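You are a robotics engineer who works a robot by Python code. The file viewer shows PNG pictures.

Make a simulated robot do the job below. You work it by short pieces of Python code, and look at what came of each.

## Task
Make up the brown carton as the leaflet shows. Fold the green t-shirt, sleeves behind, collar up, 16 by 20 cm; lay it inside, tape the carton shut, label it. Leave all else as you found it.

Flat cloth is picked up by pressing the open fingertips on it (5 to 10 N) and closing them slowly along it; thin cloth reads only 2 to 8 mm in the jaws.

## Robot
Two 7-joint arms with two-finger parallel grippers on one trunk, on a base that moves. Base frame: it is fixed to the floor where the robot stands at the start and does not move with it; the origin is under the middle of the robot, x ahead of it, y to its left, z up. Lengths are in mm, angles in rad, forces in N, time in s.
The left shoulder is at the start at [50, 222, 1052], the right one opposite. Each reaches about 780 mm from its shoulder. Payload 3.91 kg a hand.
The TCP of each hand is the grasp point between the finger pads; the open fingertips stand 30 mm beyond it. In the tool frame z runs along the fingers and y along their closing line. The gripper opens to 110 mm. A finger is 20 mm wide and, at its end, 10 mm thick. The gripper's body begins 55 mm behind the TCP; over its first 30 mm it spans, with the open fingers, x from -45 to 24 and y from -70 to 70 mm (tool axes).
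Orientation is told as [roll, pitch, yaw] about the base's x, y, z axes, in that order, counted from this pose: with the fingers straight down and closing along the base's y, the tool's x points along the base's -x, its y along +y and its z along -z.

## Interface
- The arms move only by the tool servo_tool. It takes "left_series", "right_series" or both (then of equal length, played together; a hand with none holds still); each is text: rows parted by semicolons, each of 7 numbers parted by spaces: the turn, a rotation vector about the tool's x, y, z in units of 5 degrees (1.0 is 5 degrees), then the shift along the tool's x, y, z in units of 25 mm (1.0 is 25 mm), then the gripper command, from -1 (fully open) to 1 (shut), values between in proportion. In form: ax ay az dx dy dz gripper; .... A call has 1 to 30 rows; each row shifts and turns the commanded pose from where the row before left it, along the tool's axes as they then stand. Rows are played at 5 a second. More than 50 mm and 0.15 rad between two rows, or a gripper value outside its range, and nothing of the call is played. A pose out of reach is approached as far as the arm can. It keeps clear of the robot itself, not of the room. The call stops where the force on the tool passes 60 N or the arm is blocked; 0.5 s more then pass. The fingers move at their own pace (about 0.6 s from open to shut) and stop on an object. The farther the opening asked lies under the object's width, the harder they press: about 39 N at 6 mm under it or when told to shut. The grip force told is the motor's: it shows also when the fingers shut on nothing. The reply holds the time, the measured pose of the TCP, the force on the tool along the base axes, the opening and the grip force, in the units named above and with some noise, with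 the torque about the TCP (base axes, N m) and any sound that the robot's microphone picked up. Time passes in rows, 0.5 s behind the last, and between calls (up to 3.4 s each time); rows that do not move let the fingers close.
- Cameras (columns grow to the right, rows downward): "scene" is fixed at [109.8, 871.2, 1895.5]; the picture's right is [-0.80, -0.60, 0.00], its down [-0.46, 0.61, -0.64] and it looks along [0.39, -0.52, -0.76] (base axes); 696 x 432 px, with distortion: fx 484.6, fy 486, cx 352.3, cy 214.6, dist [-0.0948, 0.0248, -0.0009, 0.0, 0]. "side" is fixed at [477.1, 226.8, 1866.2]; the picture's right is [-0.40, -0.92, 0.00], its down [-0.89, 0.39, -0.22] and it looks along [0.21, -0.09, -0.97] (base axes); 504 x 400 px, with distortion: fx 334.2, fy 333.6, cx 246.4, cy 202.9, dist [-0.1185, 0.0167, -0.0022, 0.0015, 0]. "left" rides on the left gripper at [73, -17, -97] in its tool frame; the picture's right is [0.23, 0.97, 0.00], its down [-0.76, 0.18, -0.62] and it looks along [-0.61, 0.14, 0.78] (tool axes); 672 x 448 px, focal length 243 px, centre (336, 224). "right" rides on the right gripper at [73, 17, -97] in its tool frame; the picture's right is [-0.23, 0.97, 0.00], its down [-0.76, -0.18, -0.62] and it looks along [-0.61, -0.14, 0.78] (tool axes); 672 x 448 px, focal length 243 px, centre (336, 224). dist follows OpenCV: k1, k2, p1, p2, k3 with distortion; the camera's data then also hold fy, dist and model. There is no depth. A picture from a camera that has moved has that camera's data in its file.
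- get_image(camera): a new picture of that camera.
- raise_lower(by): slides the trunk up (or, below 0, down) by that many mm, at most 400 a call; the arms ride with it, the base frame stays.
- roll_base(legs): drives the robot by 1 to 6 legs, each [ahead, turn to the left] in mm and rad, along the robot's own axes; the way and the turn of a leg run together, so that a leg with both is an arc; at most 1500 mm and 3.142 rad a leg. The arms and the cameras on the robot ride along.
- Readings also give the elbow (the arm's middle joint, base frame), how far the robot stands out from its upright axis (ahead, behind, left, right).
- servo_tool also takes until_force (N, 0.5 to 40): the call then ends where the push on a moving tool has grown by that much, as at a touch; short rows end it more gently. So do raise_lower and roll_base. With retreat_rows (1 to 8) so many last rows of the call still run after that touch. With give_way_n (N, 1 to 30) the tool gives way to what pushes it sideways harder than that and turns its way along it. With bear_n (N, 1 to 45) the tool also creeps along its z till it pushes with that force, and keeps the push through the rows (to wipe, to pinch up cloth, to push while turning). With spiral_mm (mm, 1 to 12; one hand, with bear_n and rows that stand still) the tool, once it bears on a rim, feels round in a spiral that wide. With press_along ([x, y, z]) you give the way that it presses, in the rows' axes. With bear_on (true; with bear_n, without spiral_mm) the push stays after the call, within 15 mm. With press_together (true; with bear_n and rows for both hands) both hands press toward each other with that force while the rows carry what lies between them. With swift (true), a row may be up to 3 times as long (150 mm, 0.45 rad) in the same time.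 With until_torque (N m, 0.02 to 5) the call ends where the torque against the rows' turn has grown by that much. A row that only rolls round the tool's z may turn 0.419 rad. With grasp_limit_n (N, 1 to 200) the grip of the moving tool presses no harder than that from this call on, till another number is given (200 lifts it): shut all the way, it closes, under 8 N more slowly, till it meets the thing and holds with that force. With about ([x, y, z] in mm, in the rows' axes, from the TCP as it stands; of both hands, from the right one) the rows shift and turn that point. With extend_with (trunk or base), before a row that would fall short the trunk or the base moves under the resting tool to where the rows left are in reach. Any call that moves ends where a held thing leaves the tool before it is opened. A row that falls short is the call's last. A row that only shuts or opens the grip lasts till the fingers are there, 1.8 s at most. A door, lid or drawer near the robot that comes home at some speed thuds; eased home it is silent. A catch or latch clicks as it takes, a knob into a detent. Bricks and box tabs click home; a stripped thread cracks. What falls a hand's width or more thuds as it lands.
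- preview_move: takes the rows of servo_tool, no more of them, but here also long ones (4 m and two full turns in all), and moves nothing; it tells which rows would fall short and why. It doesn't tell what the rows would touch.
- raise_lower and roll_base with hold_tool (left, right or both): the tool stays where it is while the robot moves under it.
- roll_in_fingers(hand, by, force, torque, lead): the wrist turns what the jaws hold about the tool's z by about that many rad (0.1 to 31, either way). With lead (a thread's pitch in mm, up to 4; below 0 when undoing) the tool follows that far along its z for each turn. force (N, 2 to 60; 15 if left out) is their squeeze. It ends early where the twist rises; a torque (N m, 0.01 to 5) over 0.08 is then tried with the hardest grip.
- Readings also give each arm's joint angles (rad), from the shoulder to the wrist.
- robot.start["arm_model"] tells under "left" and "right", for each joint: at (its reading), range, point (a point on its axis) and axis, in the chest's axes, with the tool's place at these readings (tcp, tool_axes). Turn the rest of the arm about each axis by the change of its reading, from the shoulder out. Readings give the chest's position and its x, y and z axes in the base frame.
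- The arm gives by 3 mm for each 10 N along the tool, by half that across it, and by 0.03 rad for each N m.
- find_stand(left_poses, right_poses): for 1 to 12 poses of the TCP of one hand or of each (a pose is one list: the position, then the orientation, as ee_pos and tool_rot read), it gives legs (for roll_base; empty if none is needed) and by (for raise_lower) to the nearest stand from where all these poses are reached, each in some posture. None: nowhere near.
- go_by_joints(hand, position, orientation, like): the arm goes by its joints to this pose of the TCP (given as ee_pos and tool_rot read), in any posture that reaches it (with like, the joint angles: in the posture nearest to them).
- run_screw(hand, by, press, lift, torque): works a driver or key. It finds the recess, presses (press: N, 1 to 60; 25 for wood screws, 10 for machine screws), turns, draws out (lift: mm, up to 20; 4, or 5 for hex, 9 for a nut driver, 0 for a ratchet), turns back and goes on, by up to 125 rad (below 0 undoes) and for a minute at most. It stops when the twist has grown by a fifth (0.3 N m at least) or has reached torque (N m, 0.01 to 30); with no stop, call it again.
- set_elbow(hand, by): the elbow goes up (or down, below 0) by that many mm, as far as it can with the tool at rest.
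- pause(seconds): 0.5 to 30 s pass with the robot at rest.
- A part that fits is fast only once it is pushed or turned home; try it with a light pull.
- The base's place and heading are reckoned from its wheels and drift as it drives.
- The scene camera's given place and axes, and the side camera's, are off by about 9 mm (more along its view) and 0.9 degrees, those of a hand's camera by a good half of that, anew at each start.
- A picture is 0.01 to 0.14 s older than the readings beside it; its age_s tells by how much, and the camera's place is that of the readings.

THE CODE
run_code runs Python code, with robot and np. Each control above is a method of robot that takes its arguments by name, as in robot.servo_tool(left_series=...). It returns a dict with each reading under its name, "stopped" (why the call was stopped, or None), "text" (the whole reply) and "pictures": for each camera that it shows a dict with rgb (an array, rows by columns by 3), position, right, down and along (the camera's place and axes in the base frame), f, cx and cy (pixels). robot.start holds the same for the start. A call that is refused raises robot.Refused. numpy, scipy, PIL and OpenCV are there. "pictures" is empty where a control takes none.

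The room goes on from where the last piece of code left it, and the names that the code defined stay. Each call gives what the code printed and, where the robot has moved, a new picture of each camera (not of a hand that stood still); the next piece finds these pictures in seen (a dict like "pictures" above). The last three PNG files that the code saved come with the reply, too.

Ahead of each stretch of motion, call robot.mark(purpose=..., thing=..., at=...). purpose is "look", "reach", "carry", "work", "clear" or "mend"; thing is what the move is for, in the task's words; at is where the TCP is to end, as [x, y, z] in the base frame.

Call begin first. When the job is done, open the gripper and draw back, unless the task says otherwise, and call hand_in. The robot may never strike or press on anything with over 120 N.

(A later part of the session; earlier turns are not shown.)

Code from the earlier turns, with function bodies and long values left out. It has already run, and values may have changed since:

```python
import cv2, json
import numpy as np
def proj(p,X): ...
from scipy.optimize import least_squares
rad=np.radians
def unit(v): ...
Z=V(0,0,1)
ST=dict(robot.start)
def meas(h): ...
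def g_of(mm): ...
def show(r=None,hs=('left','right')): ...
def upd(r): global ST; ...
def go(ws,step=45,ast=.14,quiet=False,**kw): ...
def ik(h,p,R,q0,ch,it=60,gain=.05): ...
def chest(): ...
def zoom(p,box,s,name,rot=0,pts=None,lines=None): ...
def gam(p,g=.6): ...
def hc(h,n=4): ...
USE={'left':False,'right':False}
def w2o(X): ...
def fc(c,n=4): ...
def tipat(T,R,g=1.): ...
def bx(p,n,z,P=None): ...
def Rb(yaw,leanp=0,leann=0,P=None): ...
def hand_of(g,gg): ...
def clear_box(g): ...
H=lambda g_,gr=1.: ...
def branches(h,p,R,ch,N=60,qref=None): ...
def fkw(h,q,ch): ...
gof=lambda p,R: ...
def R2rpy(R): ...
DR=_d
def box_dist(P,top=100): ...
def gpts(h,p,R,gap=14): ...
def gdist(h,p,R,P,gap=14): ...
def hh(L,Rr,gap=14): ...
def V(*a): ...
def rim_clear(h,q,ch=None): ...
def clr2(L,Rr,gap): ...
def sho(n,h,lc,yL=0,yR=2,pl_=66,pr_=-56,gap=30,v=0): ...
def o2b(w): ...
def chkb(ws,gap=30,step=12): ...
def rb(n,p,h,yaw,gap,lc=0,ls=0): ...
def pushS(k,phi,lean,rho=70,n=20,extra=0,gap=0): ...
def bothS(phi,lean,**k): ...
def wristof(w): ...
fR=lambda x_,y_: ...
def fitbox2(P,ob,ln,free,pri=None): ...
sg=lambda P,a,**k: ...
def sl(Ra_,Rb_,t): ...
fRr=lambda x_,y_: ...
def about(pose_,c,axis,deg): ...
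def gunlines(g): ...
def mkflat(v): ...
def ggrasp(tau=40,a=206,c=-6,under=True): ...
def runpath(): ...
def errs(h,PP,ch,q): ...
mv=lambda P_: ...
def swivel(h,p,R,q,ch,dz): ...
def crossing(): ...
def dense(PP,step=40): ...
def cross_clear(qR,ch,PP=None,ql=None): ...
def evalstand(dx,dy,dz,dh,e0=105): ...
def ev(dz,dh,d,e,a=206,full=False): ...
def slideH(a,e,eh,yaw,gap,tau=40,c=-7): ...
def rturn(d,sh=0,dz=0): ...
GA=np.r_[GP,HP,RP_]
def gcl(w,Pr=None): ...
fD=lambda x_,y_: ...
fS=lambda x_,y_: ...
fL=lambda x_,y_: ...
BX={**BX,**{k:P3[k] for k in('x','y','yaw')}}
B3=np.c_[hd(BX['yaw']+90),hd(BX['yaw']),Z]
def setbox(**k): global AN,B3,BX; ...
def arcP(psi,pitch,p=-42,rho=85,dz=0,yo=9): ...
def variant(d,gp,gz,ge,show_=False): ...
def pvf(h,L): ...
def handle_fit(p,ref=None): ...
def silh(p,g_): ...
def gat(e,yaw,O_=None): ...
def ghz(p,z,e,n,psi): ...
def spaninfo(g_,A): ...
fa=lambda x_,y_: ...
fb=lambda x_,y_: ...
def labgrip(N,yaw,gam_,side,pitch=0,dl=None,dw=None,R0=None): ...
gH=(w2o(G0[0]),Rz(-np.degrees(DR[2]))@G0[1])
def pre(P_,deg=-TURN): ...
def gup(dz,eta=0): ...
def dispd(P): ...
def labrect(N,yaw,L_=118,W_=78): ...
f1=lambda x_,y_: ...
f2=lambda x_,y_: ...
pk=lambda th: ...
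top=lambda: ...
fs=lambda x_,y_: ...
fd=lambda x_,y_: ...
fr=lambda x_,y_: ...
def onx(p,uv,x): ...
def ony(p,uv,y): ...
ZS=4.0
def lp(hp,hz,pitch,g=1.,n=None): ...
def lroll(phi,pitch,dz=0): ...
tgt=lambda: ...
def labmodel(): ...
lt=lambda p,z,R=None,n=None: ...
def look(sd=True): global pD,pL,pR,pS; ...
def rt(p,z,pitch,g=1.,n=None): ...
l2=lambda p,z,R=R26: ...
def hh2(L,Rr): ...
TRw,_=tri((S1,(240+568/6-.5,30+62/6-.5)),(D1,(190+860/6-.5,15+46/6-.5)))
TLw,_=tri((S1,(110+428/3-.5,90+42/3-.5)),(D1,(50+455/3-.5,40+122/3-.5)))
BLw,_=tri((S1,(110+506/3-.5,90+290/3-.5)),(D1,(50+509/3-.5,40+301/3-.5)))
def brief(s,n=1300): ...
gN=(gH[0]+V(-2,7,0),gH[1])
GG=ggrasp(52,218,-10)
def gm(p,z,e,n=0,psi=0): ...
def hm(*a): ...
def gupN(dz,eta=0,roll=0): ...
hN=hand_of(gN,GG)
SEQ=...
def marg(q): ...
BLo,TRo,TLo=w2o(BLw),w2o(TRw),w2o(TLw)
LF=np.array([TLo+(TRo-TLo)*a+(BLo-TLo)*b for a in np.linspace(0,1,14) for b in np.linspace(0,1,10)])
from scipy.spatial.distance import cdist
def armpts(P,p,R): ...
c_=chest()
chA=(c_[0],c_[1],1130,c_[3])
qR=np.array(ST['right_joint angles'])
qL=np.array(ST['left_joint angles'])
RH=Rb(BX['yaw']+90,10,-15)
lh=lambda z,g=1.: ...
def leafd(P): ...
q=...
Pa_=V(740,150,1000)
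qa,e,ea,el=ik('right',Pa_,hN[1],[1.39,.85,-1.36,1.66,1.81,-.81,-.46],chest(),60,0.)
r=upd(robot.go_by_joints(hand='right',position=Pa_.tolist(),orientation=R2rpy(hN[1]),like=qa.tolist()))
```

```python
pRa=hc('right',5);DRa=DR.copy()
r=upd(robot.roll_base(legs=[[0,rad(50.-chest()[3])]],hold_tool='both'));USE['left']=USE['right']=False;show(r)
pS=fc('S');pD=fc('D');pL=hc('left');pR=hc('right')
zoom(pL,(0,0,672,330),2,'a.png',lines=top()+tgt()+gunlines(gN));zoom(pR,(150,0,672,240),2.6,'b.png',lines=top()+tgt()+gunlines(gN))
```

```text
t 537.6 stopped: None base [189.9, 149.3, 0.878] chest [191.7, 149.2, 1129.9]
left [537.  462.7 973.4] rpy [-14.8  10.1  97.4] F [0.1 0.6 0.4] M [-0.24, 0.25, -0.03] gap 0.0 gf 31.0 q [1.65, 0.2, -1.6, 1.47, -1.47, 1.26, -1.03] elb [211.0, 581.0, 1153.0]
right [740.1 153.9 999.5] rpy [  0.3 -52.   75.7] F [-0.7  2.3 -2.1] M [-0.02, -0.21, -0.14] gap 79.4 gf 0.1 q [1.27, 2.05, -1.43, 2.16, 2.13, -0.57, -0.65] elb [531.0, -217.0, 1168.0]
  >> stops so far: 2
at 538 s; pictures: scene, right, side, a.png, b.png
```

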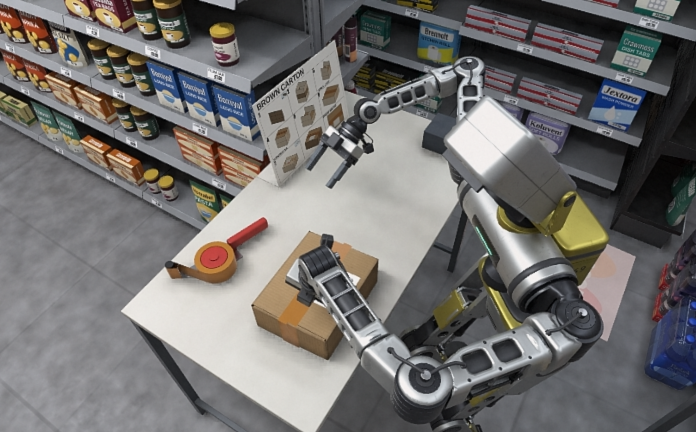

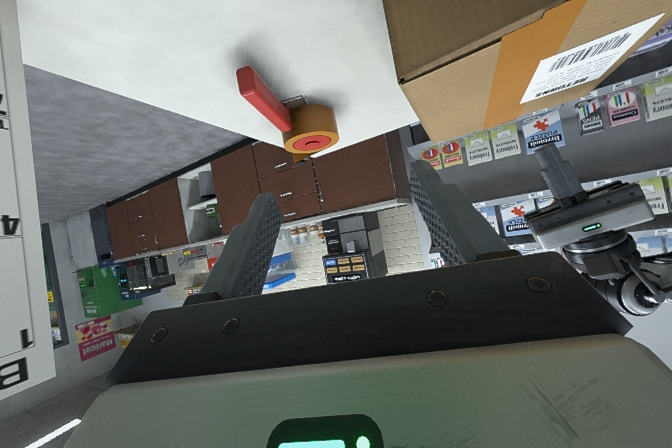

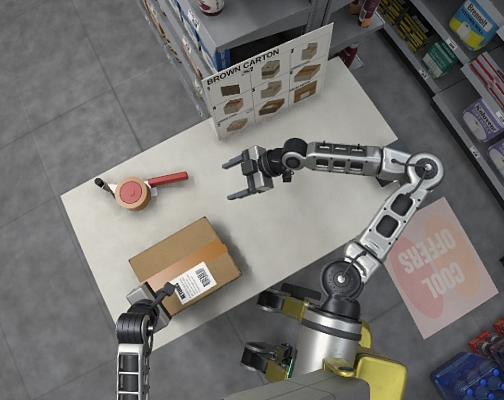

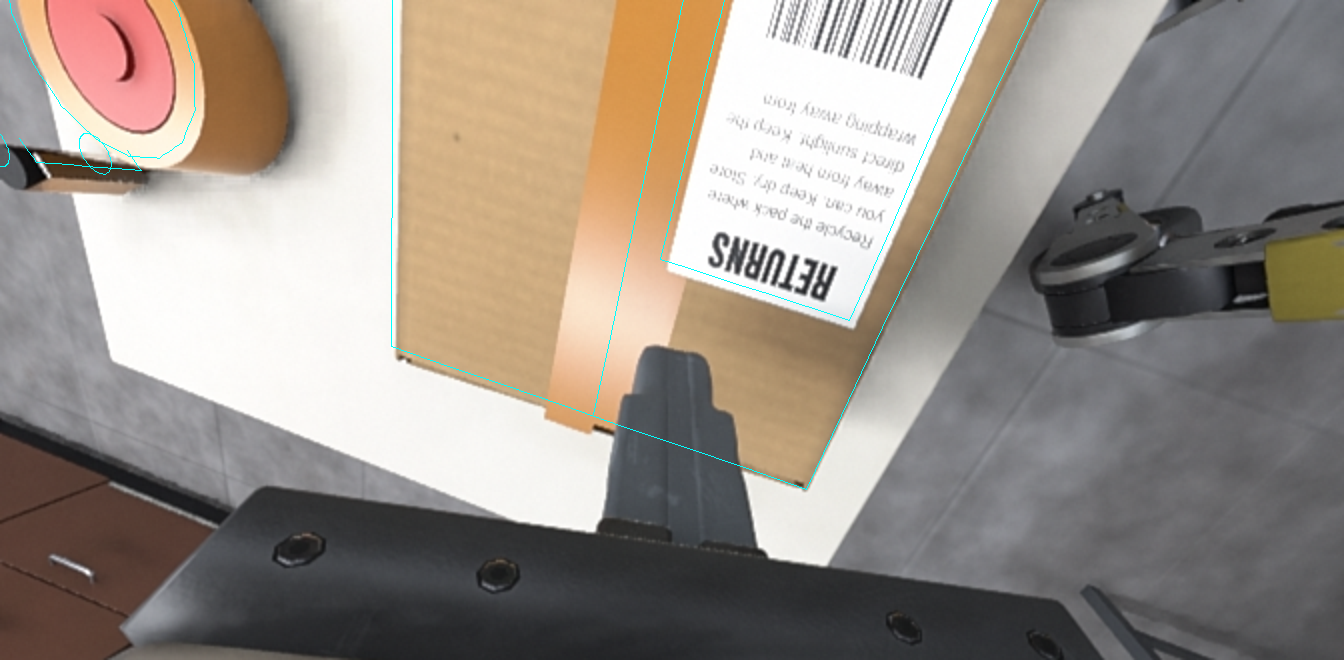

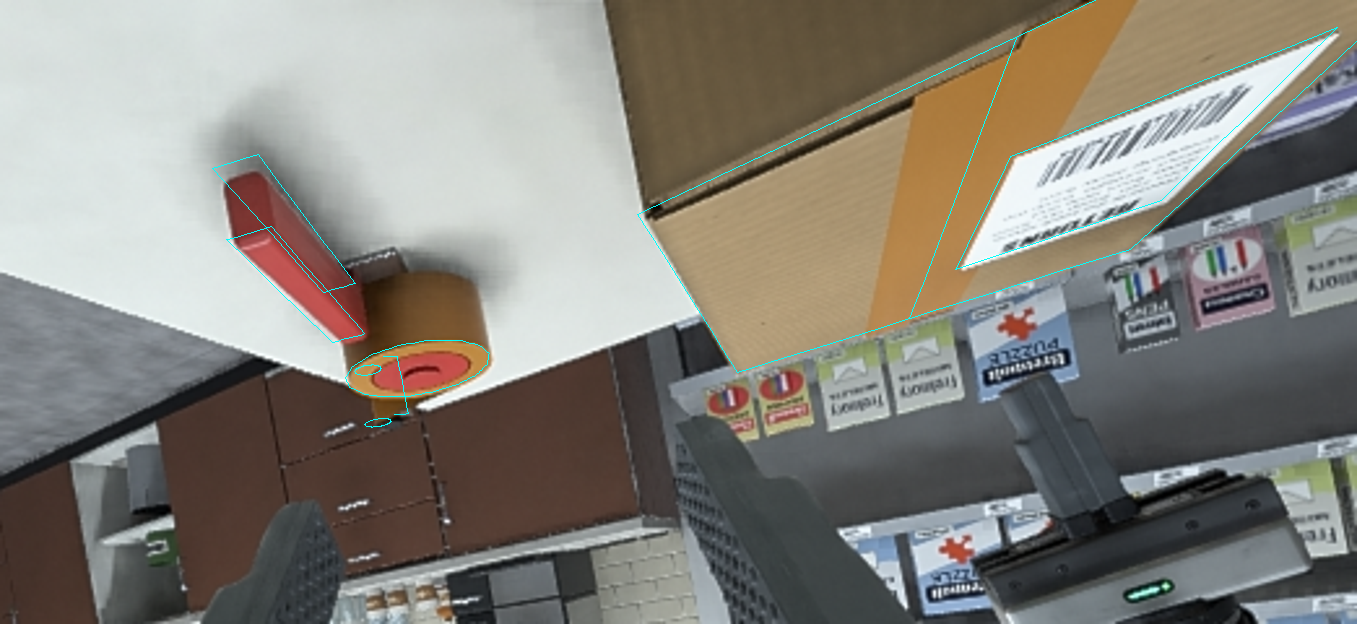

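```python
fL=lambda x_,y_:(x_/2-.5,y_/2-.5);fR=lambda x_,y_:(150+x_/2.6-.5,y_/2.6-.5)
obs_=[(pL,fL(397,358),(129.5,101,3)),(pL,fL(806,488),(129.5,-101,3)),(pR,fR(647,213),(-129,101,3)),(pR,fR(739,372),(129.5,101,3)),
      (pL,fL(668,270),(55.5,-14.5,4)),(pL,fL(855,328),(55.5,-90,4)),(pR,fR(962,267),(55.5,-14.5,4)),(pR,fR(1012,157),(-57.5,-14.5,4)),(pR,fR(1337,33),(-57.5,-90,4))]
def rs(v):
    P={**BX,'x':v[0],'y':v[1],'yaw':v[2],'z':v[3]};return np.concatenate([proj(p,bx(*c,P))[0]-uv for p,uv,c in obs_]+[[(v[3]-BX['z'])]])
s=least_squares(rs,[BX['x'],BX['y'],BX['yaw'],BX['z']],loss='soft_l1');print(s.x.round(1),s.fun.round(1),{k:BX[k] for k in('x','y','yaw','z')})
setbox(x=s.x[0],y=s.x[1],yaw=s.x[2]);BM={**BX,'yaw':BX['yaw']+180};pv=B3[:,0]
gN=(gH[0]+V(-3.5,12,0),gH[1]);hN=hand_of(gN,GG)
PRE=(hN[0]+62*Z-22*hN[1][:,2],hN[1],g_of(52))
print(pvf('right',[PRE,(*hN,g_of(50))]))
r=go([dict(right=(V(830,265,965),hN[1],g_of(62)),step=42),dict(right=PRE,step=30)])
pR=hc('right',6);pD=fc('D');pL=hc('left')
zoom(gam(pR,.8),(200,0,460,260),4,'b.png',lines=gunlines(gN));zoom(gam(pL,.9),(0,0,200,130),5,'a.png',lines=gunlines(gN))
```

```text
[589.7 386.6   7.3 782.1] [ 0.4 -0.8  0.2  3.1 -1.   2.   1.2 -0.4 -1.1 -0.2 -1.   0.1 -0.2  0.3  1.3  0.1  0.2 -1.1 -0.6] {'x': np.float64(591.5038219321103), 'y': np.float64(382.0187661183767), 'yaw': np.float64(6.885214321569608), 'z': 782.7}
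2 rows: every row is in reach
t 539.7 stopped: None base [189.9, 149.3, 0.878] chest [191.5, 149.1, 1129.9]
right [883.  330.8 894.7] rpy [ -0.1 -51.9  75.8] F [ 0.2  1.  -1.9] M [0.11, -0.2, 0.18] gap 51.7 gf 0.1 q [1.08, 1.19, -1.29, 1.32, 1.96, -0.54, -0.67] elb [675.0, -38.0, 1075.0]
  >> right joints allow a turn about the tool's z of: [4.189, -2.269] | stops so far: 2
  rows 8 / 8 err {'right': [0.5, 0.2]}
at 540 s; pictures: scene, right, side, b.png, a.png
```

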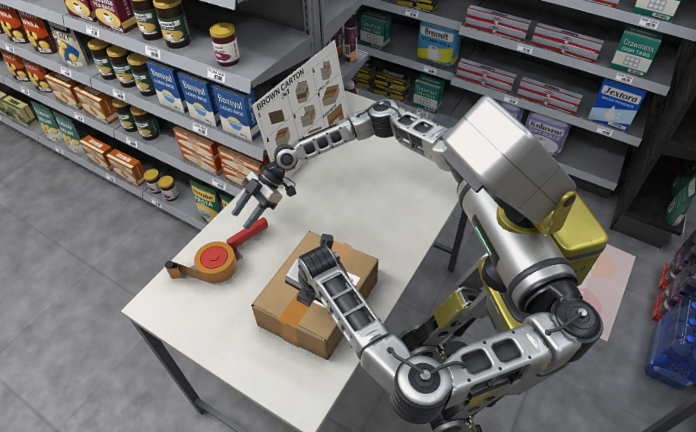

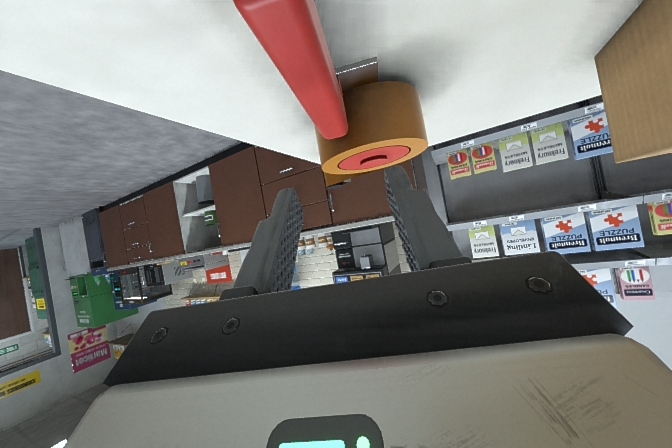

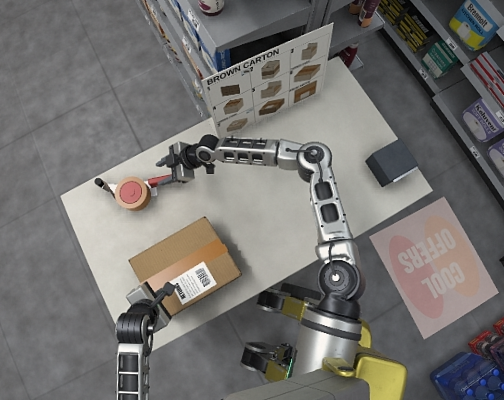

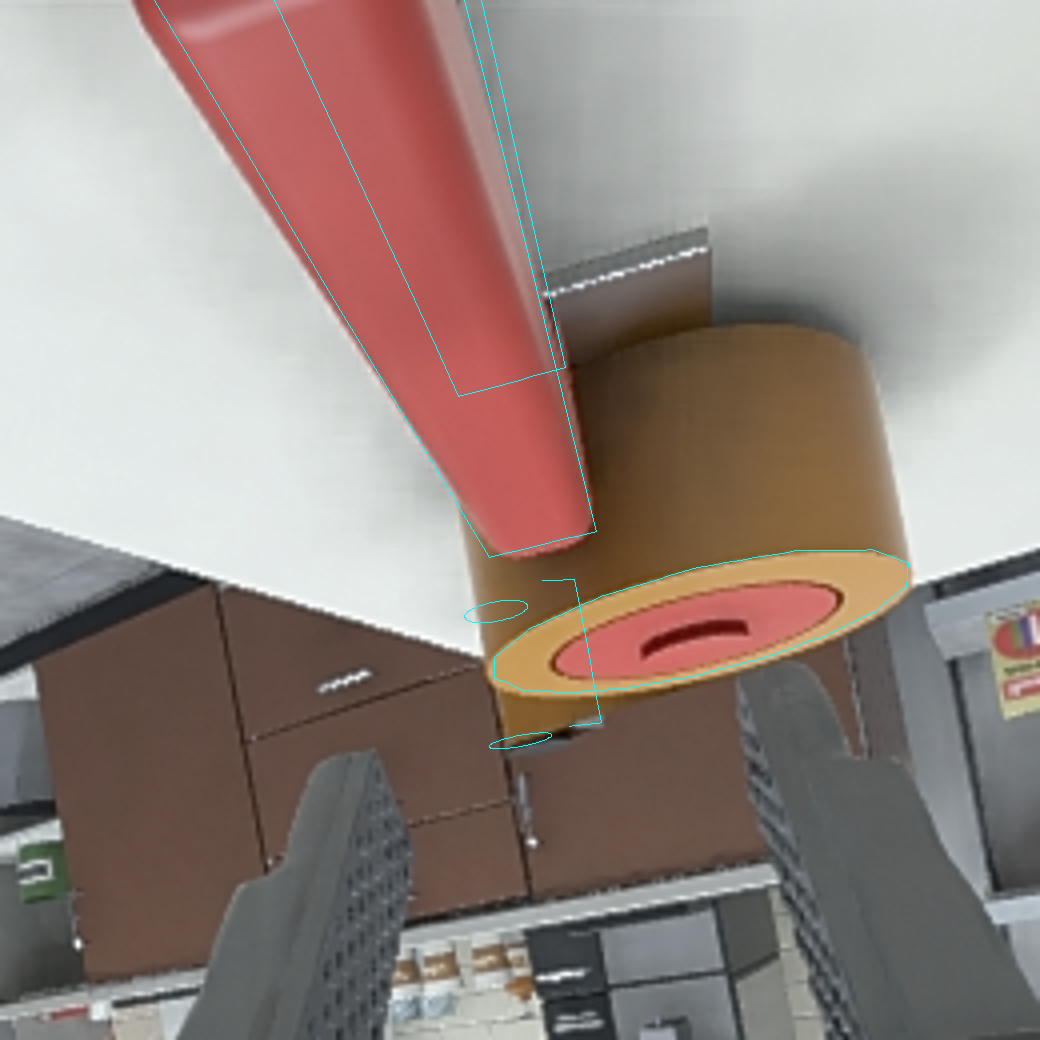

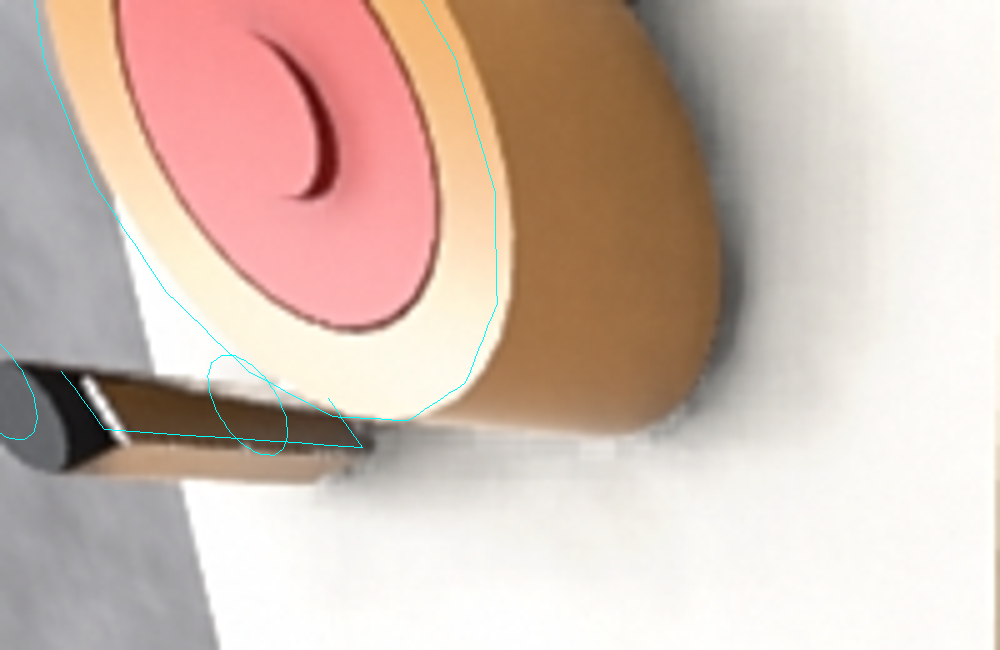

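```python
cR=gN[0]+gN[1]@V(101.9,63.9,0);gN=about(gN,cR,Z,1.1);hN=hand_of(gN,GG);USE['right']=True
r=go([dict(right=(hN[0]+28*Z-8*hN[1][:,2],hN[1],g_of(48)),step=20),dict(right=(*hN,g_of(44)),step=12),dict(right=(*hN,1.),n=4,gnow=1)])
def gun_now(): p,R=meas('right');return gof(p,R)
def hfit(p):
    im=p['rgb'].astype(int);m=((im[...,0]-im[...,1]>40)&(im[...,0]-im[...,2]>40)&(abs(im[...,1]-im[...,2])<25));m[:,:170]=0;m[:,400:]=0;m[275:]=0
    n_,lab,st,_=cv2.connectedComponentsWithStats(m.astype(np.uint8));k=1+st[1:,4].argmax();return st[k]
pR=hc('right',4);pRg0=pR;HF0=hfit(pR);print(HF0)
zoom(gam(pR,.8),(190,50,430,290),4,'b.png',lines=gunlines(gun_now()))
```

```text
t 542.4 stopped: None base [189.9, 149.3, 0.878] chest [191.5, 149.3, 1130.7]
right [889.2 347.3 818.9] rpy [  0.1 -51.9  76.9] F [-1.   1.4 -2.3] M [0.26, -0.22, 0.18] gap 21.7 gf 39.1 q [0.93, 1.01, -1.22, 1.07, 2.14, -0.51, -0.97] elb [673.0, 1.0, 1033.0]
  >> right joints allow a turn about the tool's z of: [4.363, -2.094] | stops so far: 2
  rows 10 / 10 err {'right': [0.9, 0.3]}
[  247   115   108   138 10842]
at 542 s; pictures: scene, right, side, b.png
```

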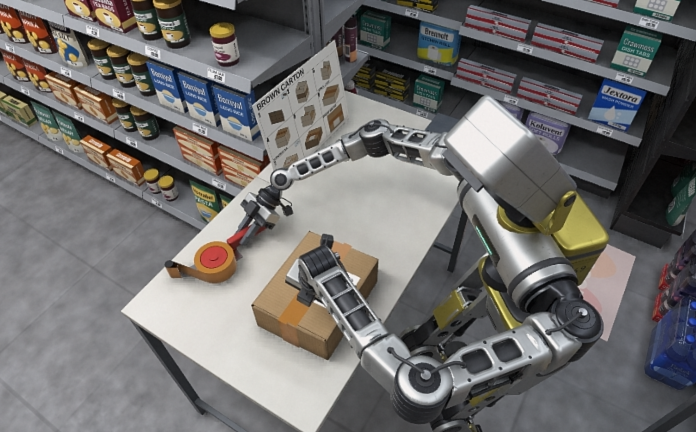

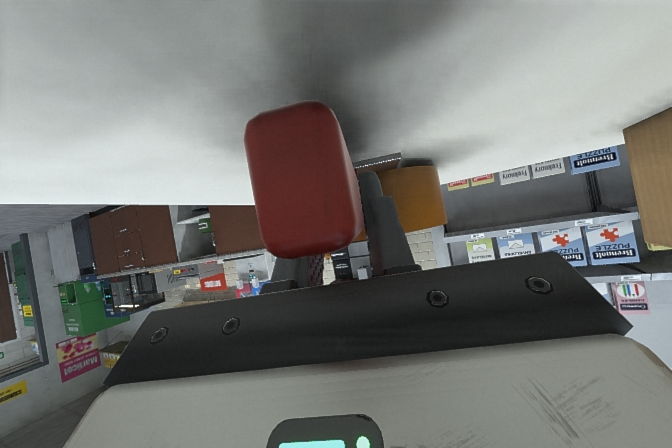

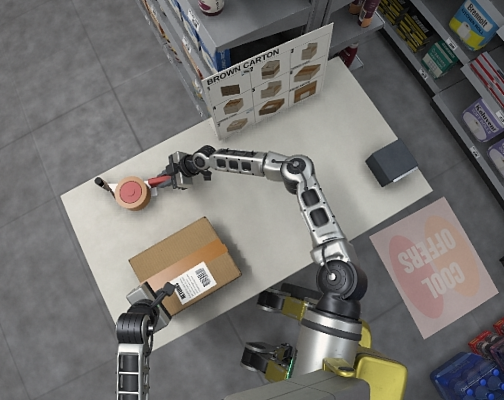

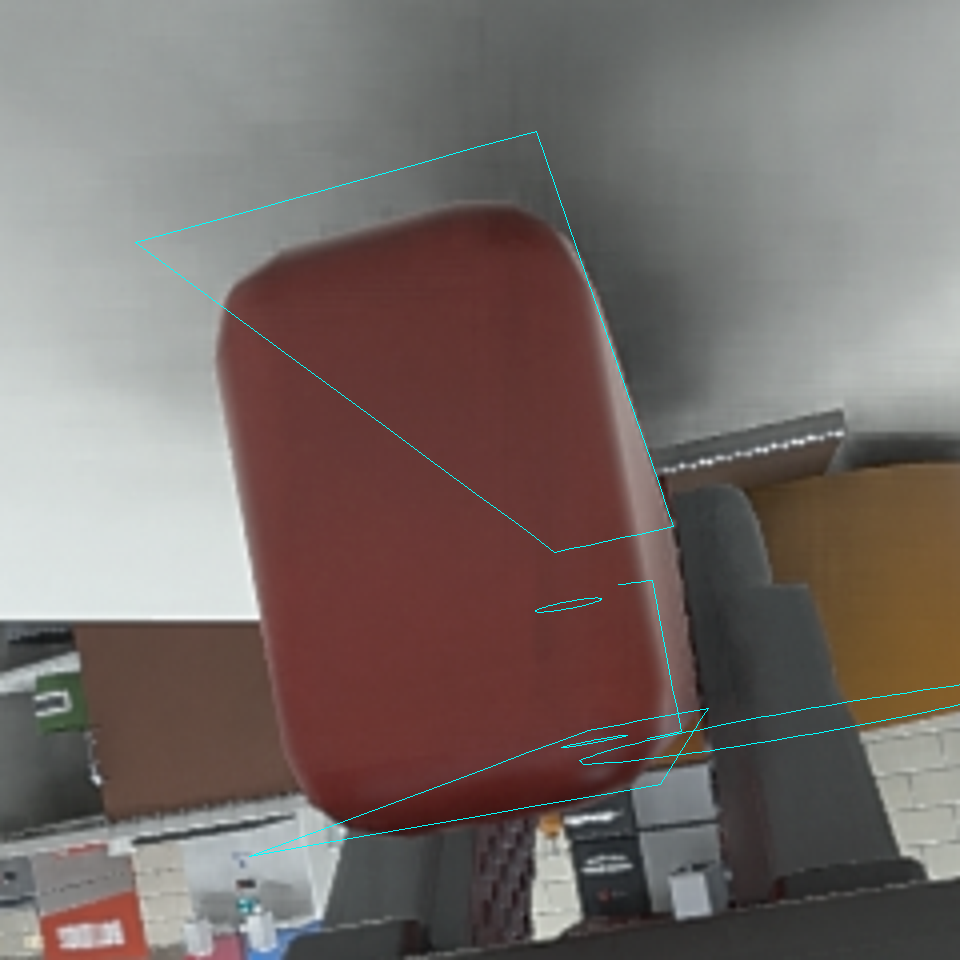

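```python
E0=48
hA=H(gupN(40,4));hB=hm(74,38,E0)
WG=[hA]
for t in np.linspace(0,1,15)[1:]:
    s=t*t*(3-2*t)*.5+.5*t;sp=V(s**1.25,s**1.25,1-(1-s)**1.7)
    WG.append((hA[0]+(hB[0]-hA[0])*sp+Z*35*np.sin(np.pi*s),sl(hA[1],hB[1],1-(1-s)**1.25),1.))
ch=chest();q=np.array(ST['right_joint angles'])
for w in WG:
    q,e,ea,el=ik('right',w[0],w[1],q,ch,20,.02);g_=gof(*w[:2]);P=GA@g_[1].T+g_[0]
    print(w[0].round(),'err %.1f m %.2f'%(max(e,ea),marg(q)),np.round(q,1).tolist(),'box',round(clear_box(g_)),'zmin',round(P[:,2].min()),'left',round(gdist('left',*lh(30)[:2],P,0)),'roller',((g_[0]-bx(0,0,0))@B3).round())
RUNM=[(74,11,E0),(112,10.3,46),(126,11,45),(139,12.5,43),(151,14,38),(155,4,31),(152,-7,26),(140,-12,24),(140.5,-48,24)]
OUTM=[(160,-47,33),(190,-44,48),(215,-40,58),(232,-36,64,2),(232,-36,64,-35,-6),(228,-36,64,-75,-12)]
print([round(clear_box(gm(*w)),1) for w in RUNM+OUTM])
print(pvf('right',WG[::2]+[hm(*w) for w in RUNM+OUTM]))
```

```text
[890. 349. 875.] err 0.0 m 0.94 [1.1, 1.1, -1.3, 1.2, 1.9, -0.6, -0.7] box 149 zmin 817 left 282 roller [115. 402. -33.]
[885. 346. 896.] err 0.0 m 0.99 [1.1, 1.1, -1.3, 1.2, 1.9, -0.7, -0.5] box 143 zmin 827 left 278 roller [110. 398. -24.]
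[875. 340. 923.] err 0.0 m 1.03 [1.2, 1.1, -1.2, 1.2, 1.8, -0.9, -0.4] box 132 zmin 837 left 264 roller [101. 388. -13.]
[862. 332. 954.] err 0.0 m 0.98 [1.2, 1.1, -1.2, 1.3, 1.8, -1.0, -0.3] box 121 zmin 849 left 247 roller [ 90. 373.  -0.]
[845. 323. 986.] err 0.0 m 0.81 [1.3, 1.2, -1.2, 1.3, 1.8, -1.2, -0.1] box 118 zmin 861 left 221 roller [ 76. 350.  12.]
[ 825.  311. 1017.] err 0.0 m 0.65 [1.4, 1.2, -1.1, 1.3, 1.9, -1.4, 0.0] box 123 zmin 873 left 195 roller [ 60. 322.  24.]
[ 803.  298. 1045.] err 0.0 m 0.52 [1.4, 1.2, -1.1, 1.3, 2.0, -1.5, 0.2] box 124 zmin 885 left 172 roller [ 42. 287.  34.]
[ 778.  284. 1070.] err 0.0 m 0.41 [1.5, 1.2, -1.1, 1.4, 2.0, -1.6, 0.3] box 108 zmin 895 left 153 roller [ 24. 247.  42.]
[ 753.  269. 1088.] err 0.0 m 0.35 [1.5, 1.2, -1.1, 1.4, 2.1, -1.7, 0.5] box 79 zmin 903 left 135 roller [  6. 205.  47.]
[ 727.  255. 1101.] err 0.0 m 0.31 [1.5, 1.3, -1.1, 1.5, 2.2, -1.7, 0.6] box 43 zmin 909 left 118 roller [-12. 162.  50.]
[ 702.  240. 1109.] err 0.0 m 0.31 [1.5, 1.4, -1.1, 1.6, 2.3, -1.7, 0.7] box 27 zmin 913 left 95 roller [-29. 120.  51.]
[ 678.  226. 1112.] err 0.0 m 0.33 [1.4, 1.4, -1.1, 1.7, 2.4, -1.7, 0.8] box 28 zmin 914 left 75 roller [-44.  81.  49.]
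[ 657.  214. 1112.] err 0.0 m 0.36 [1.4, 1.5, -1.1, 1.8, 2.5, -1.6, 0.9] box 28 zmin 913 left 60 roller [-56.  47.  46.]
[ 639.  203. 1109.] err 0.0 m 0.31 [1.4, 1.6, -1.1, 1.8, 2.6, -1.6, 0.9] box 26 zmin 911 left 55 roller [-67.  20.  42.]
[ 624.  195. 1106.] err 0.0 m 0.27 [1.4, 1.6, -1.1, 1.9, 2.6, -1.6, 0.9] box 22 zmin 908 left 56 roller [-74.  -0.  38.]
[np.float64(-4.6), np.float64(-5.8), np.float64(-2.9), np.float64(1.6), np.float64(7.1), np.float64(4.2), np.float64(1.1), np.float64(-10.9), np.float64(-10.4), np.float64(9.3), np.float64(40.5), np.float64(58.0), np.float64(65.0), np.float64(63.1), np.float64(58.6)]
23 rows: every row is in reach
at 542 s; pictures: scene, side
```

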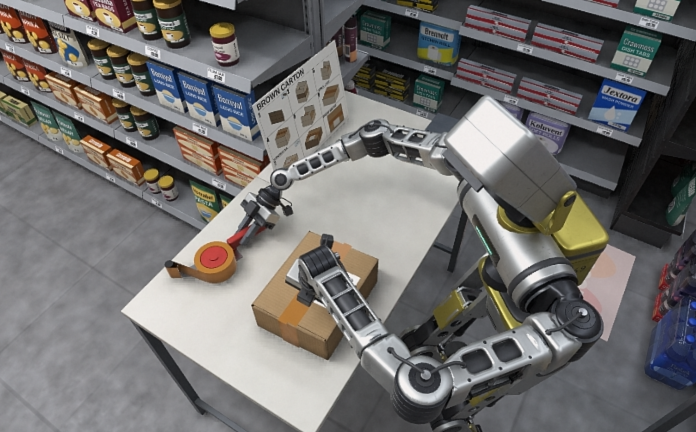

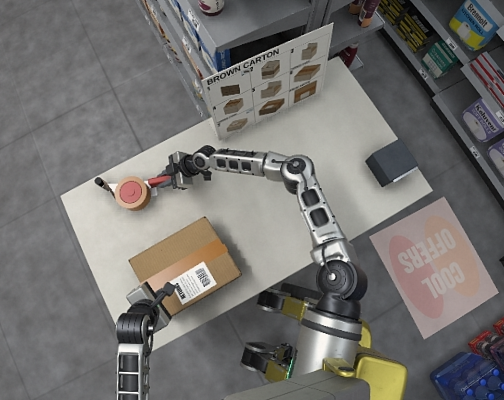

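```python
robot.mark(purpose='mend',thing='tape gun, to the top seam near the bare end',at=hm(74,11,E0)[0].round().tolist())
WG2=[(w[0]+Z*16*np.sin(np.pi*min(1,i/14.))**.8,w[1],1.) for i,w in enumerate(WG[:-1])]+[WG[-1]]
r=go([dict(right=H(gupN(12,1)),n=2),dict(right=WG2[0],n=2)]+[dict(right=w,step=36,ast=.11) for w in WG2[1:]])
pR=hc('right',4);pD=fc('D',8);pS=fc('S',8);pL=hc('left',4);print(hfit(pR),HF0)
Lg=gunlines(gun_now())
zoom(gam(pR,.8),(190,50,520,290),3.5,'b.png',lines=Lg+top());zoom(gam(pD,.8),(150,170,300,320),7,'d.png',lines=Lg+top());zoom(gam(pS,.8),(270,130,420,300),6,'s.png',lines=Lg+top())
```

```text
t 548.0 stopped: None base [189.9, 149.3, 0.878] chest [191.8, 149.3, 1130.0]
right [ 624.2  193.9 1105.2] rpy [48.5 27.3 34.9] F [ 0.3 -0.8 -7.2] M [-0.14, 0.16, -0.25] gap 21.7 gf 40.0 q [1.59, 1.6, -1.29, 1.9, 2.58, -1.59, 0.94] elb [630.0, -138.0, 1136.0]
  >> right joints allow a turn about the tool's z of: [1.92, -3.84] | stops so far: 2
  rows 26 / 26 err {'right': [1.4, 0.3]}
[  245   101   119   157 14454] [  247   115   108   138 10842]
at 548 s; pictures: scene, right, side, b.png, d.png, s.png
```

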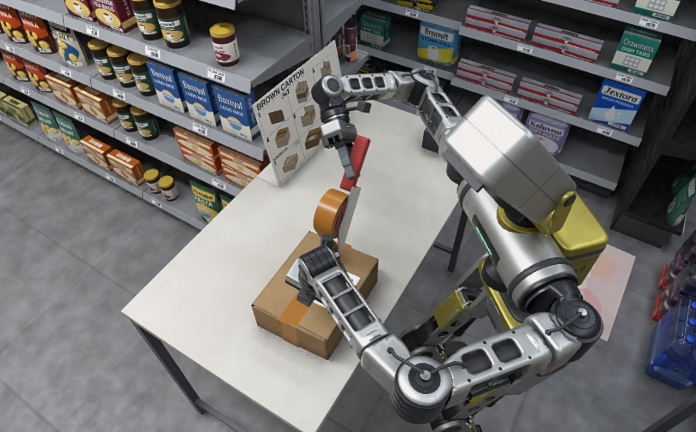

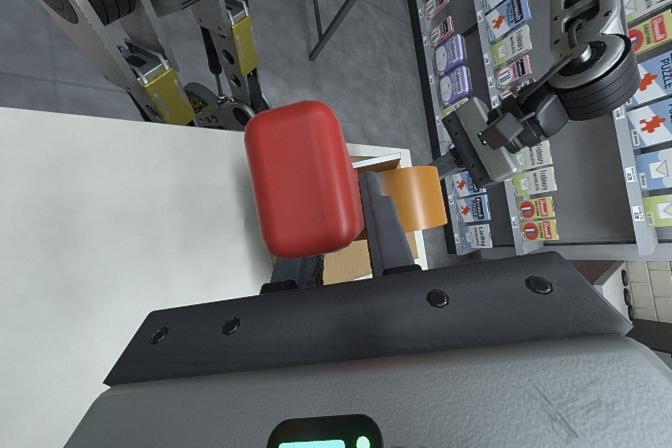

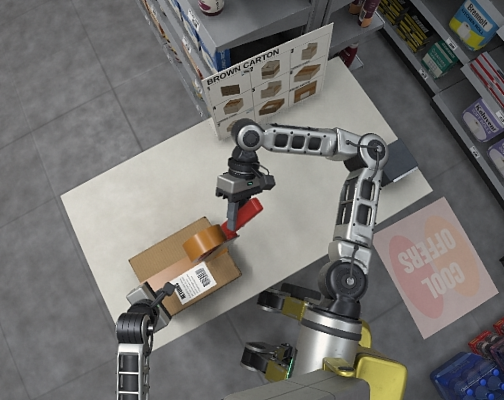

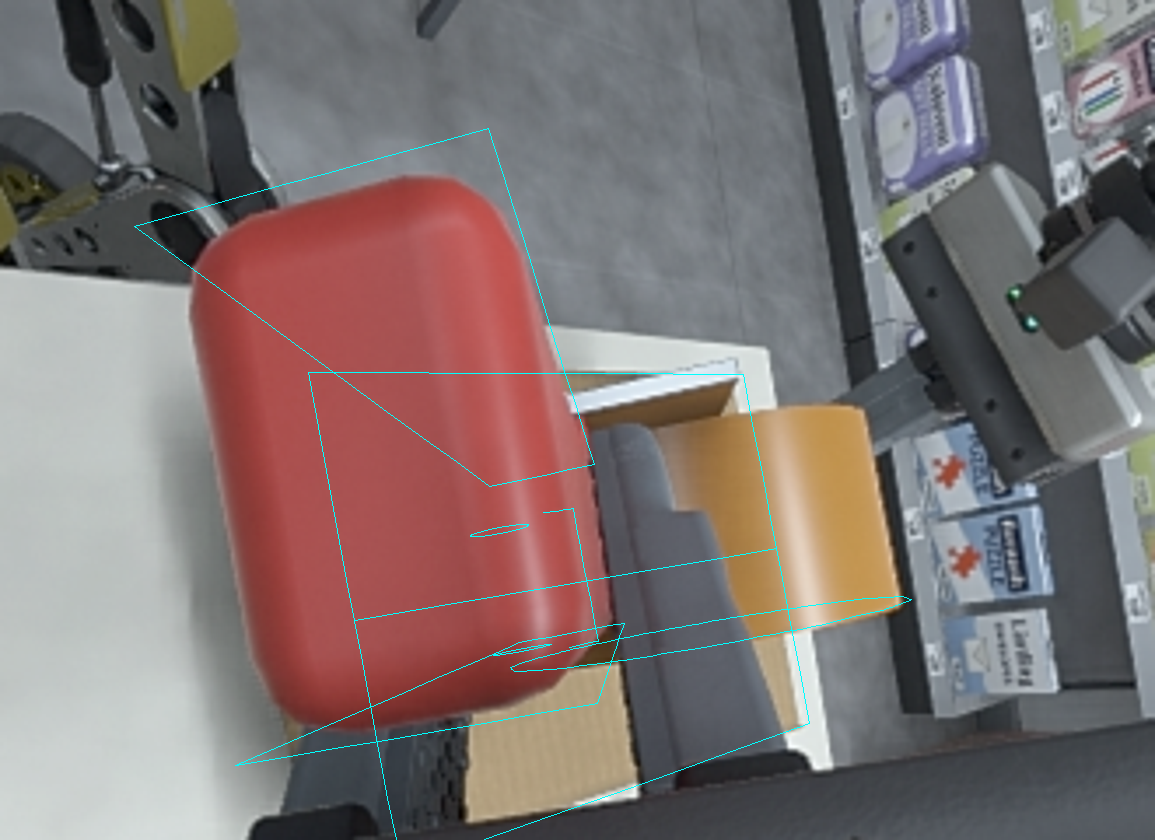

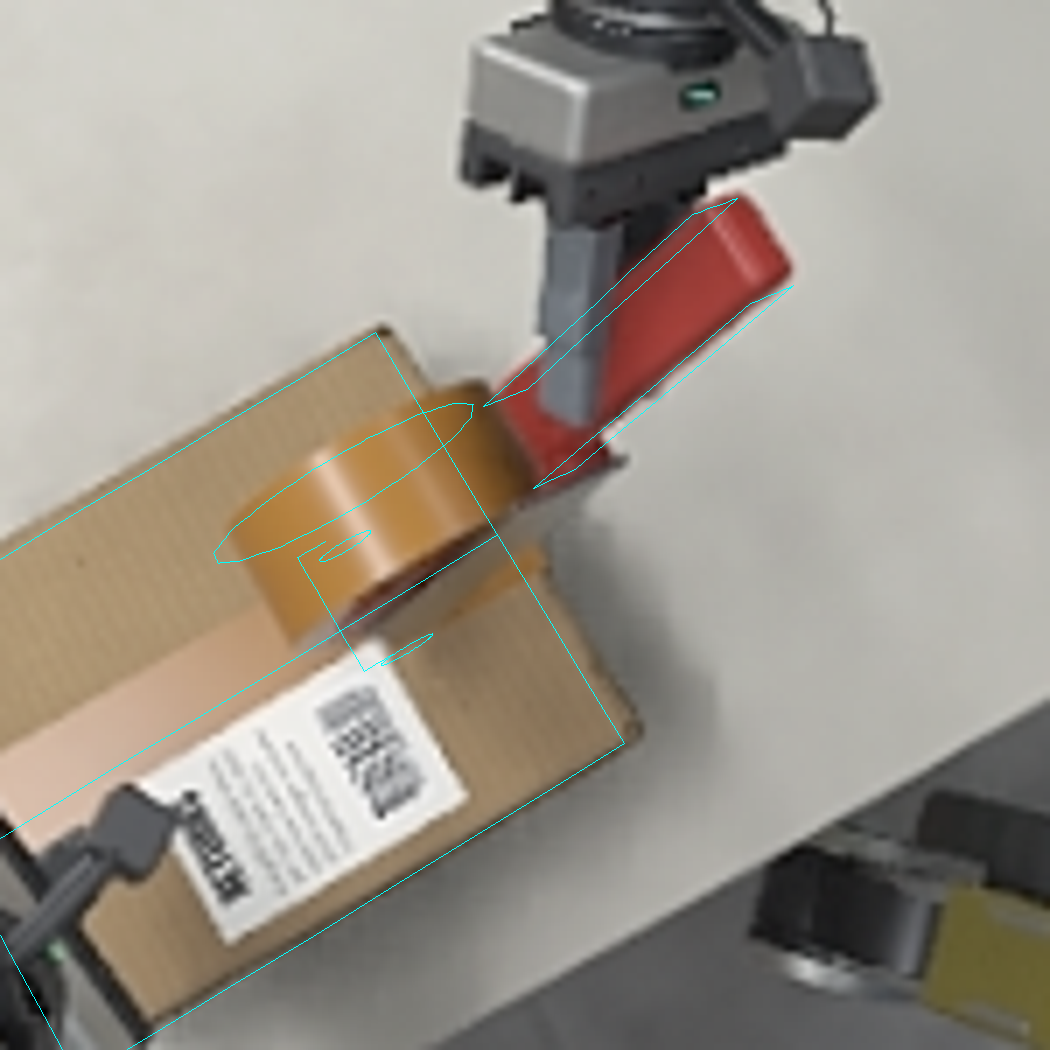

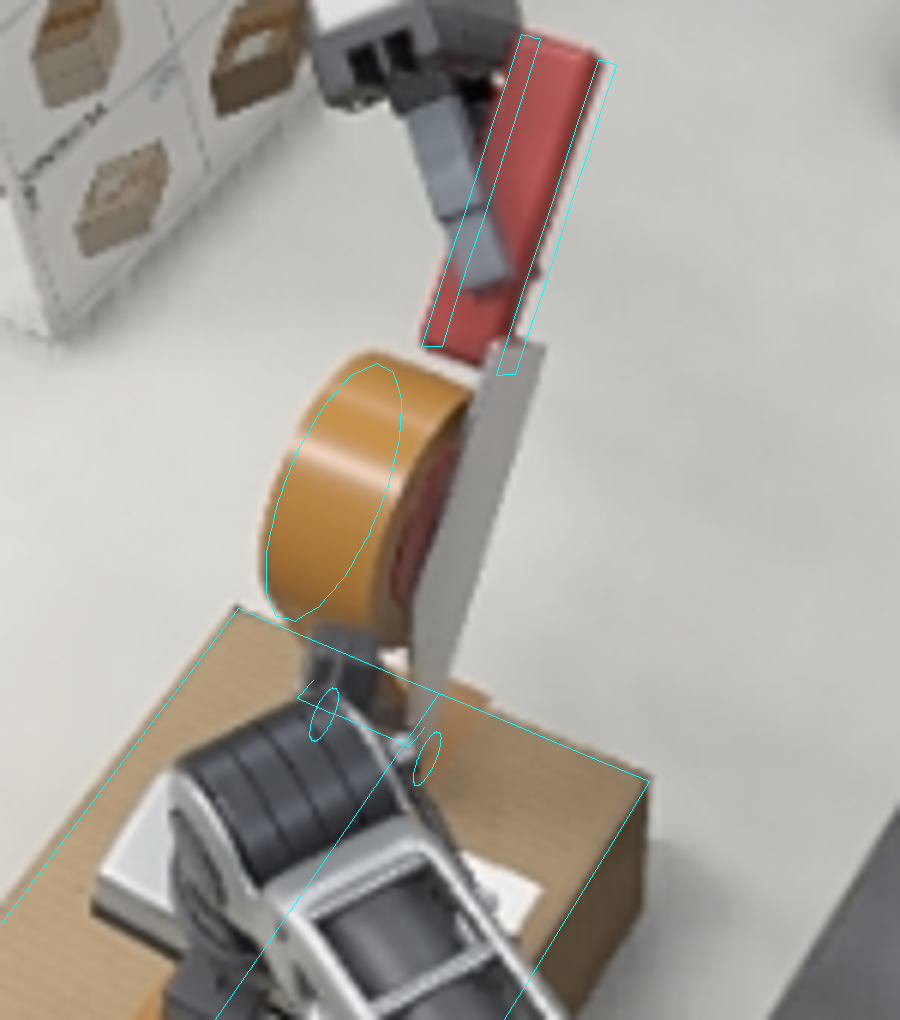

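```python
def gst():
    g_=gun_now();print('roller p n z',((g_[0]-bx(0,0,0))@B3).round(1),'| right F',(np.array(ST['right_force'])@B3).round(1),'M',np.round(np.array(ST['right_moment'])@B3,2).tolist(),'gap',ST['right_finger_gap'],'| left F',(np.array(ST['left_force'])@B3).round(1),'tip',((meas('left')[0]+28*meas('left')[1][:,2]-bx(0,0,0))@B3).round(1),[l for l in ST['text'].split('\n') if 'heard' in l])
gst()
robot.mark(purpose='mend',thing='tape: start a short strip on the top seam',at=hm(74,11,E0)[0].round().tolist())
USE['left']=False
ws=[dict(left=lh(14),right=hm(74,27,E0),step=16),dict(left=lh(5),right=hm(74,20,E0),n=2),dict(left=lh(-1.5),right=hm(74,15,E0),n=2),dict(right=hm(74,11,E0),n=2),dict(right=hm(74,11,E0),n=1)]
r=go(ws,quiet=True);USE['left']=True;gst()
pR=hc('right',3);print(hfit(pR))
```

```text
roller p n z [-76.1  -0.4  36.9] | right F [-0.8  0.2 -7.2] M [0.18, -0.12, -0.25] gap 21.7 | left F [ 0.2 -0.6  0.8] tip [ 77.6 -35.3  63.9] []
roller p n z [-71.4  -0.2  15.2] | right F [-2.8  0.4  0. ] M [0.18, 0.65, -0.5] gap 21.7 | left F [ 2.1 -2.   8.2] tip [ 80.2 -34.7   5.9] ['heard: rip']
[  246   101   118   157 14403]
at 550 s; pictures: scene, right, left, side
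```

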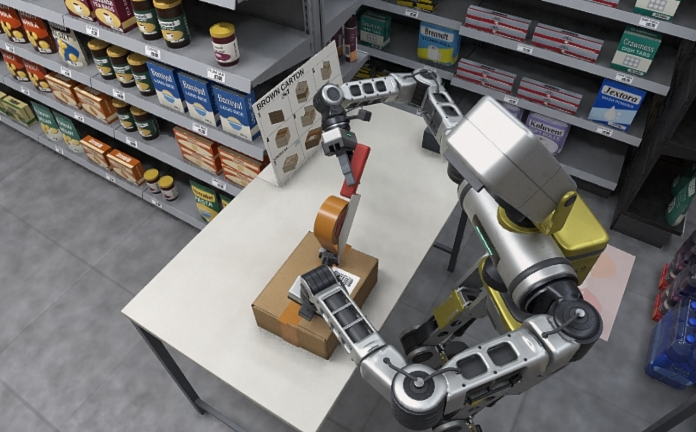

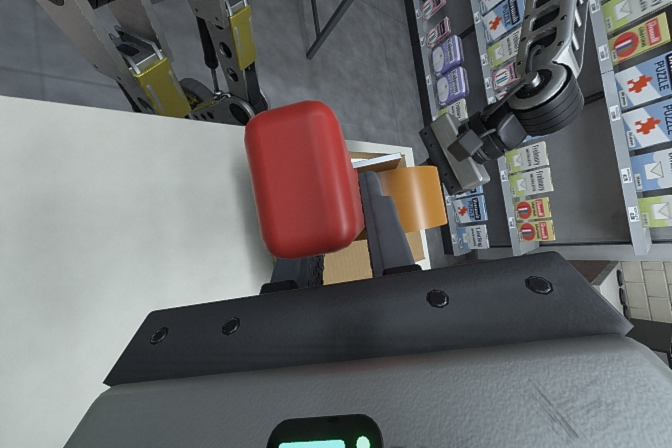

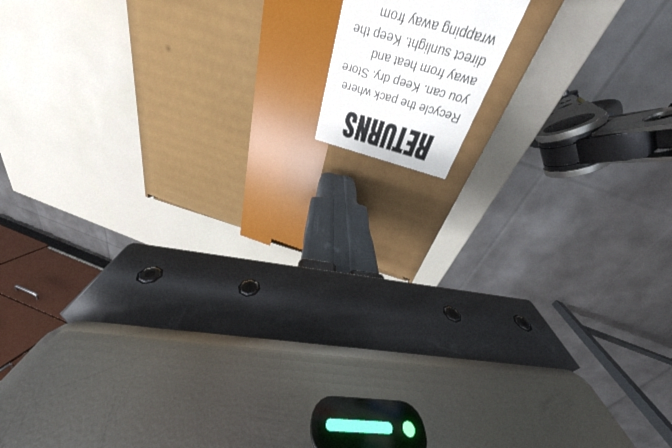

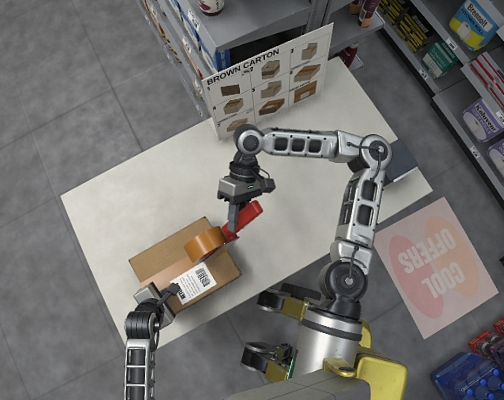

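```python
robot.mark(purpose='mend',thing='tape over the right edge',at=hm(140,-12,24)[0].round().tolist())
r=go([dict(left=lh(-4.5),right=hm(80,10.5,E0),n=2),dict(right=hm(112,10.3,46),step=12),dict(right=hm(126,11,45),step=12)],quiet=True);gst()
if not r['stopped']:
    r=go([dict(right=hm(*w),step=18) for w in[(139,12.5,43),(150,13,38),(154,4,31),(151,-7,26)]]+[dict(right=hm(139.5,-12,24),n=3),dict(right=(None,),n=2)],quiet=True);gst()
pR=hc('right',4);pD=fc('D',8);pS=fc('S',8);print(hfit(pR))
zoom(gam(pR,.8),(190,50,520,290),3.5,'b.png');zoom(gam(pD,.8),(160,170,300,310),7.5,'d.png');zoom(gam(pS,.8),(290,160,420,300),7,'s.png')
```

```text
roller p n z [-123.4   -1.1   15.1] | right F [-0.8  1.1 -3.2] M [0.25, 0.43, -0.16] gap 21.7 | left F [ 1.6 -2.4 11.3] tip [ 80.2 -34.7   5.7] ['heard: rip']
roller p n z [-147.1    0.2  -18.9] | right F [-8.2 -1.1 -6.2] M [-0.07, -0.97, -0.3] gap 21.7 | left F [ 3.7 -2.1 11.3] tip [ 81.  -34.2   5.7] ['heard: rip']
[  248   101   116   156 14050]
at 555 s; pictures: scene, right, side, b.png, d.png, s.png
```

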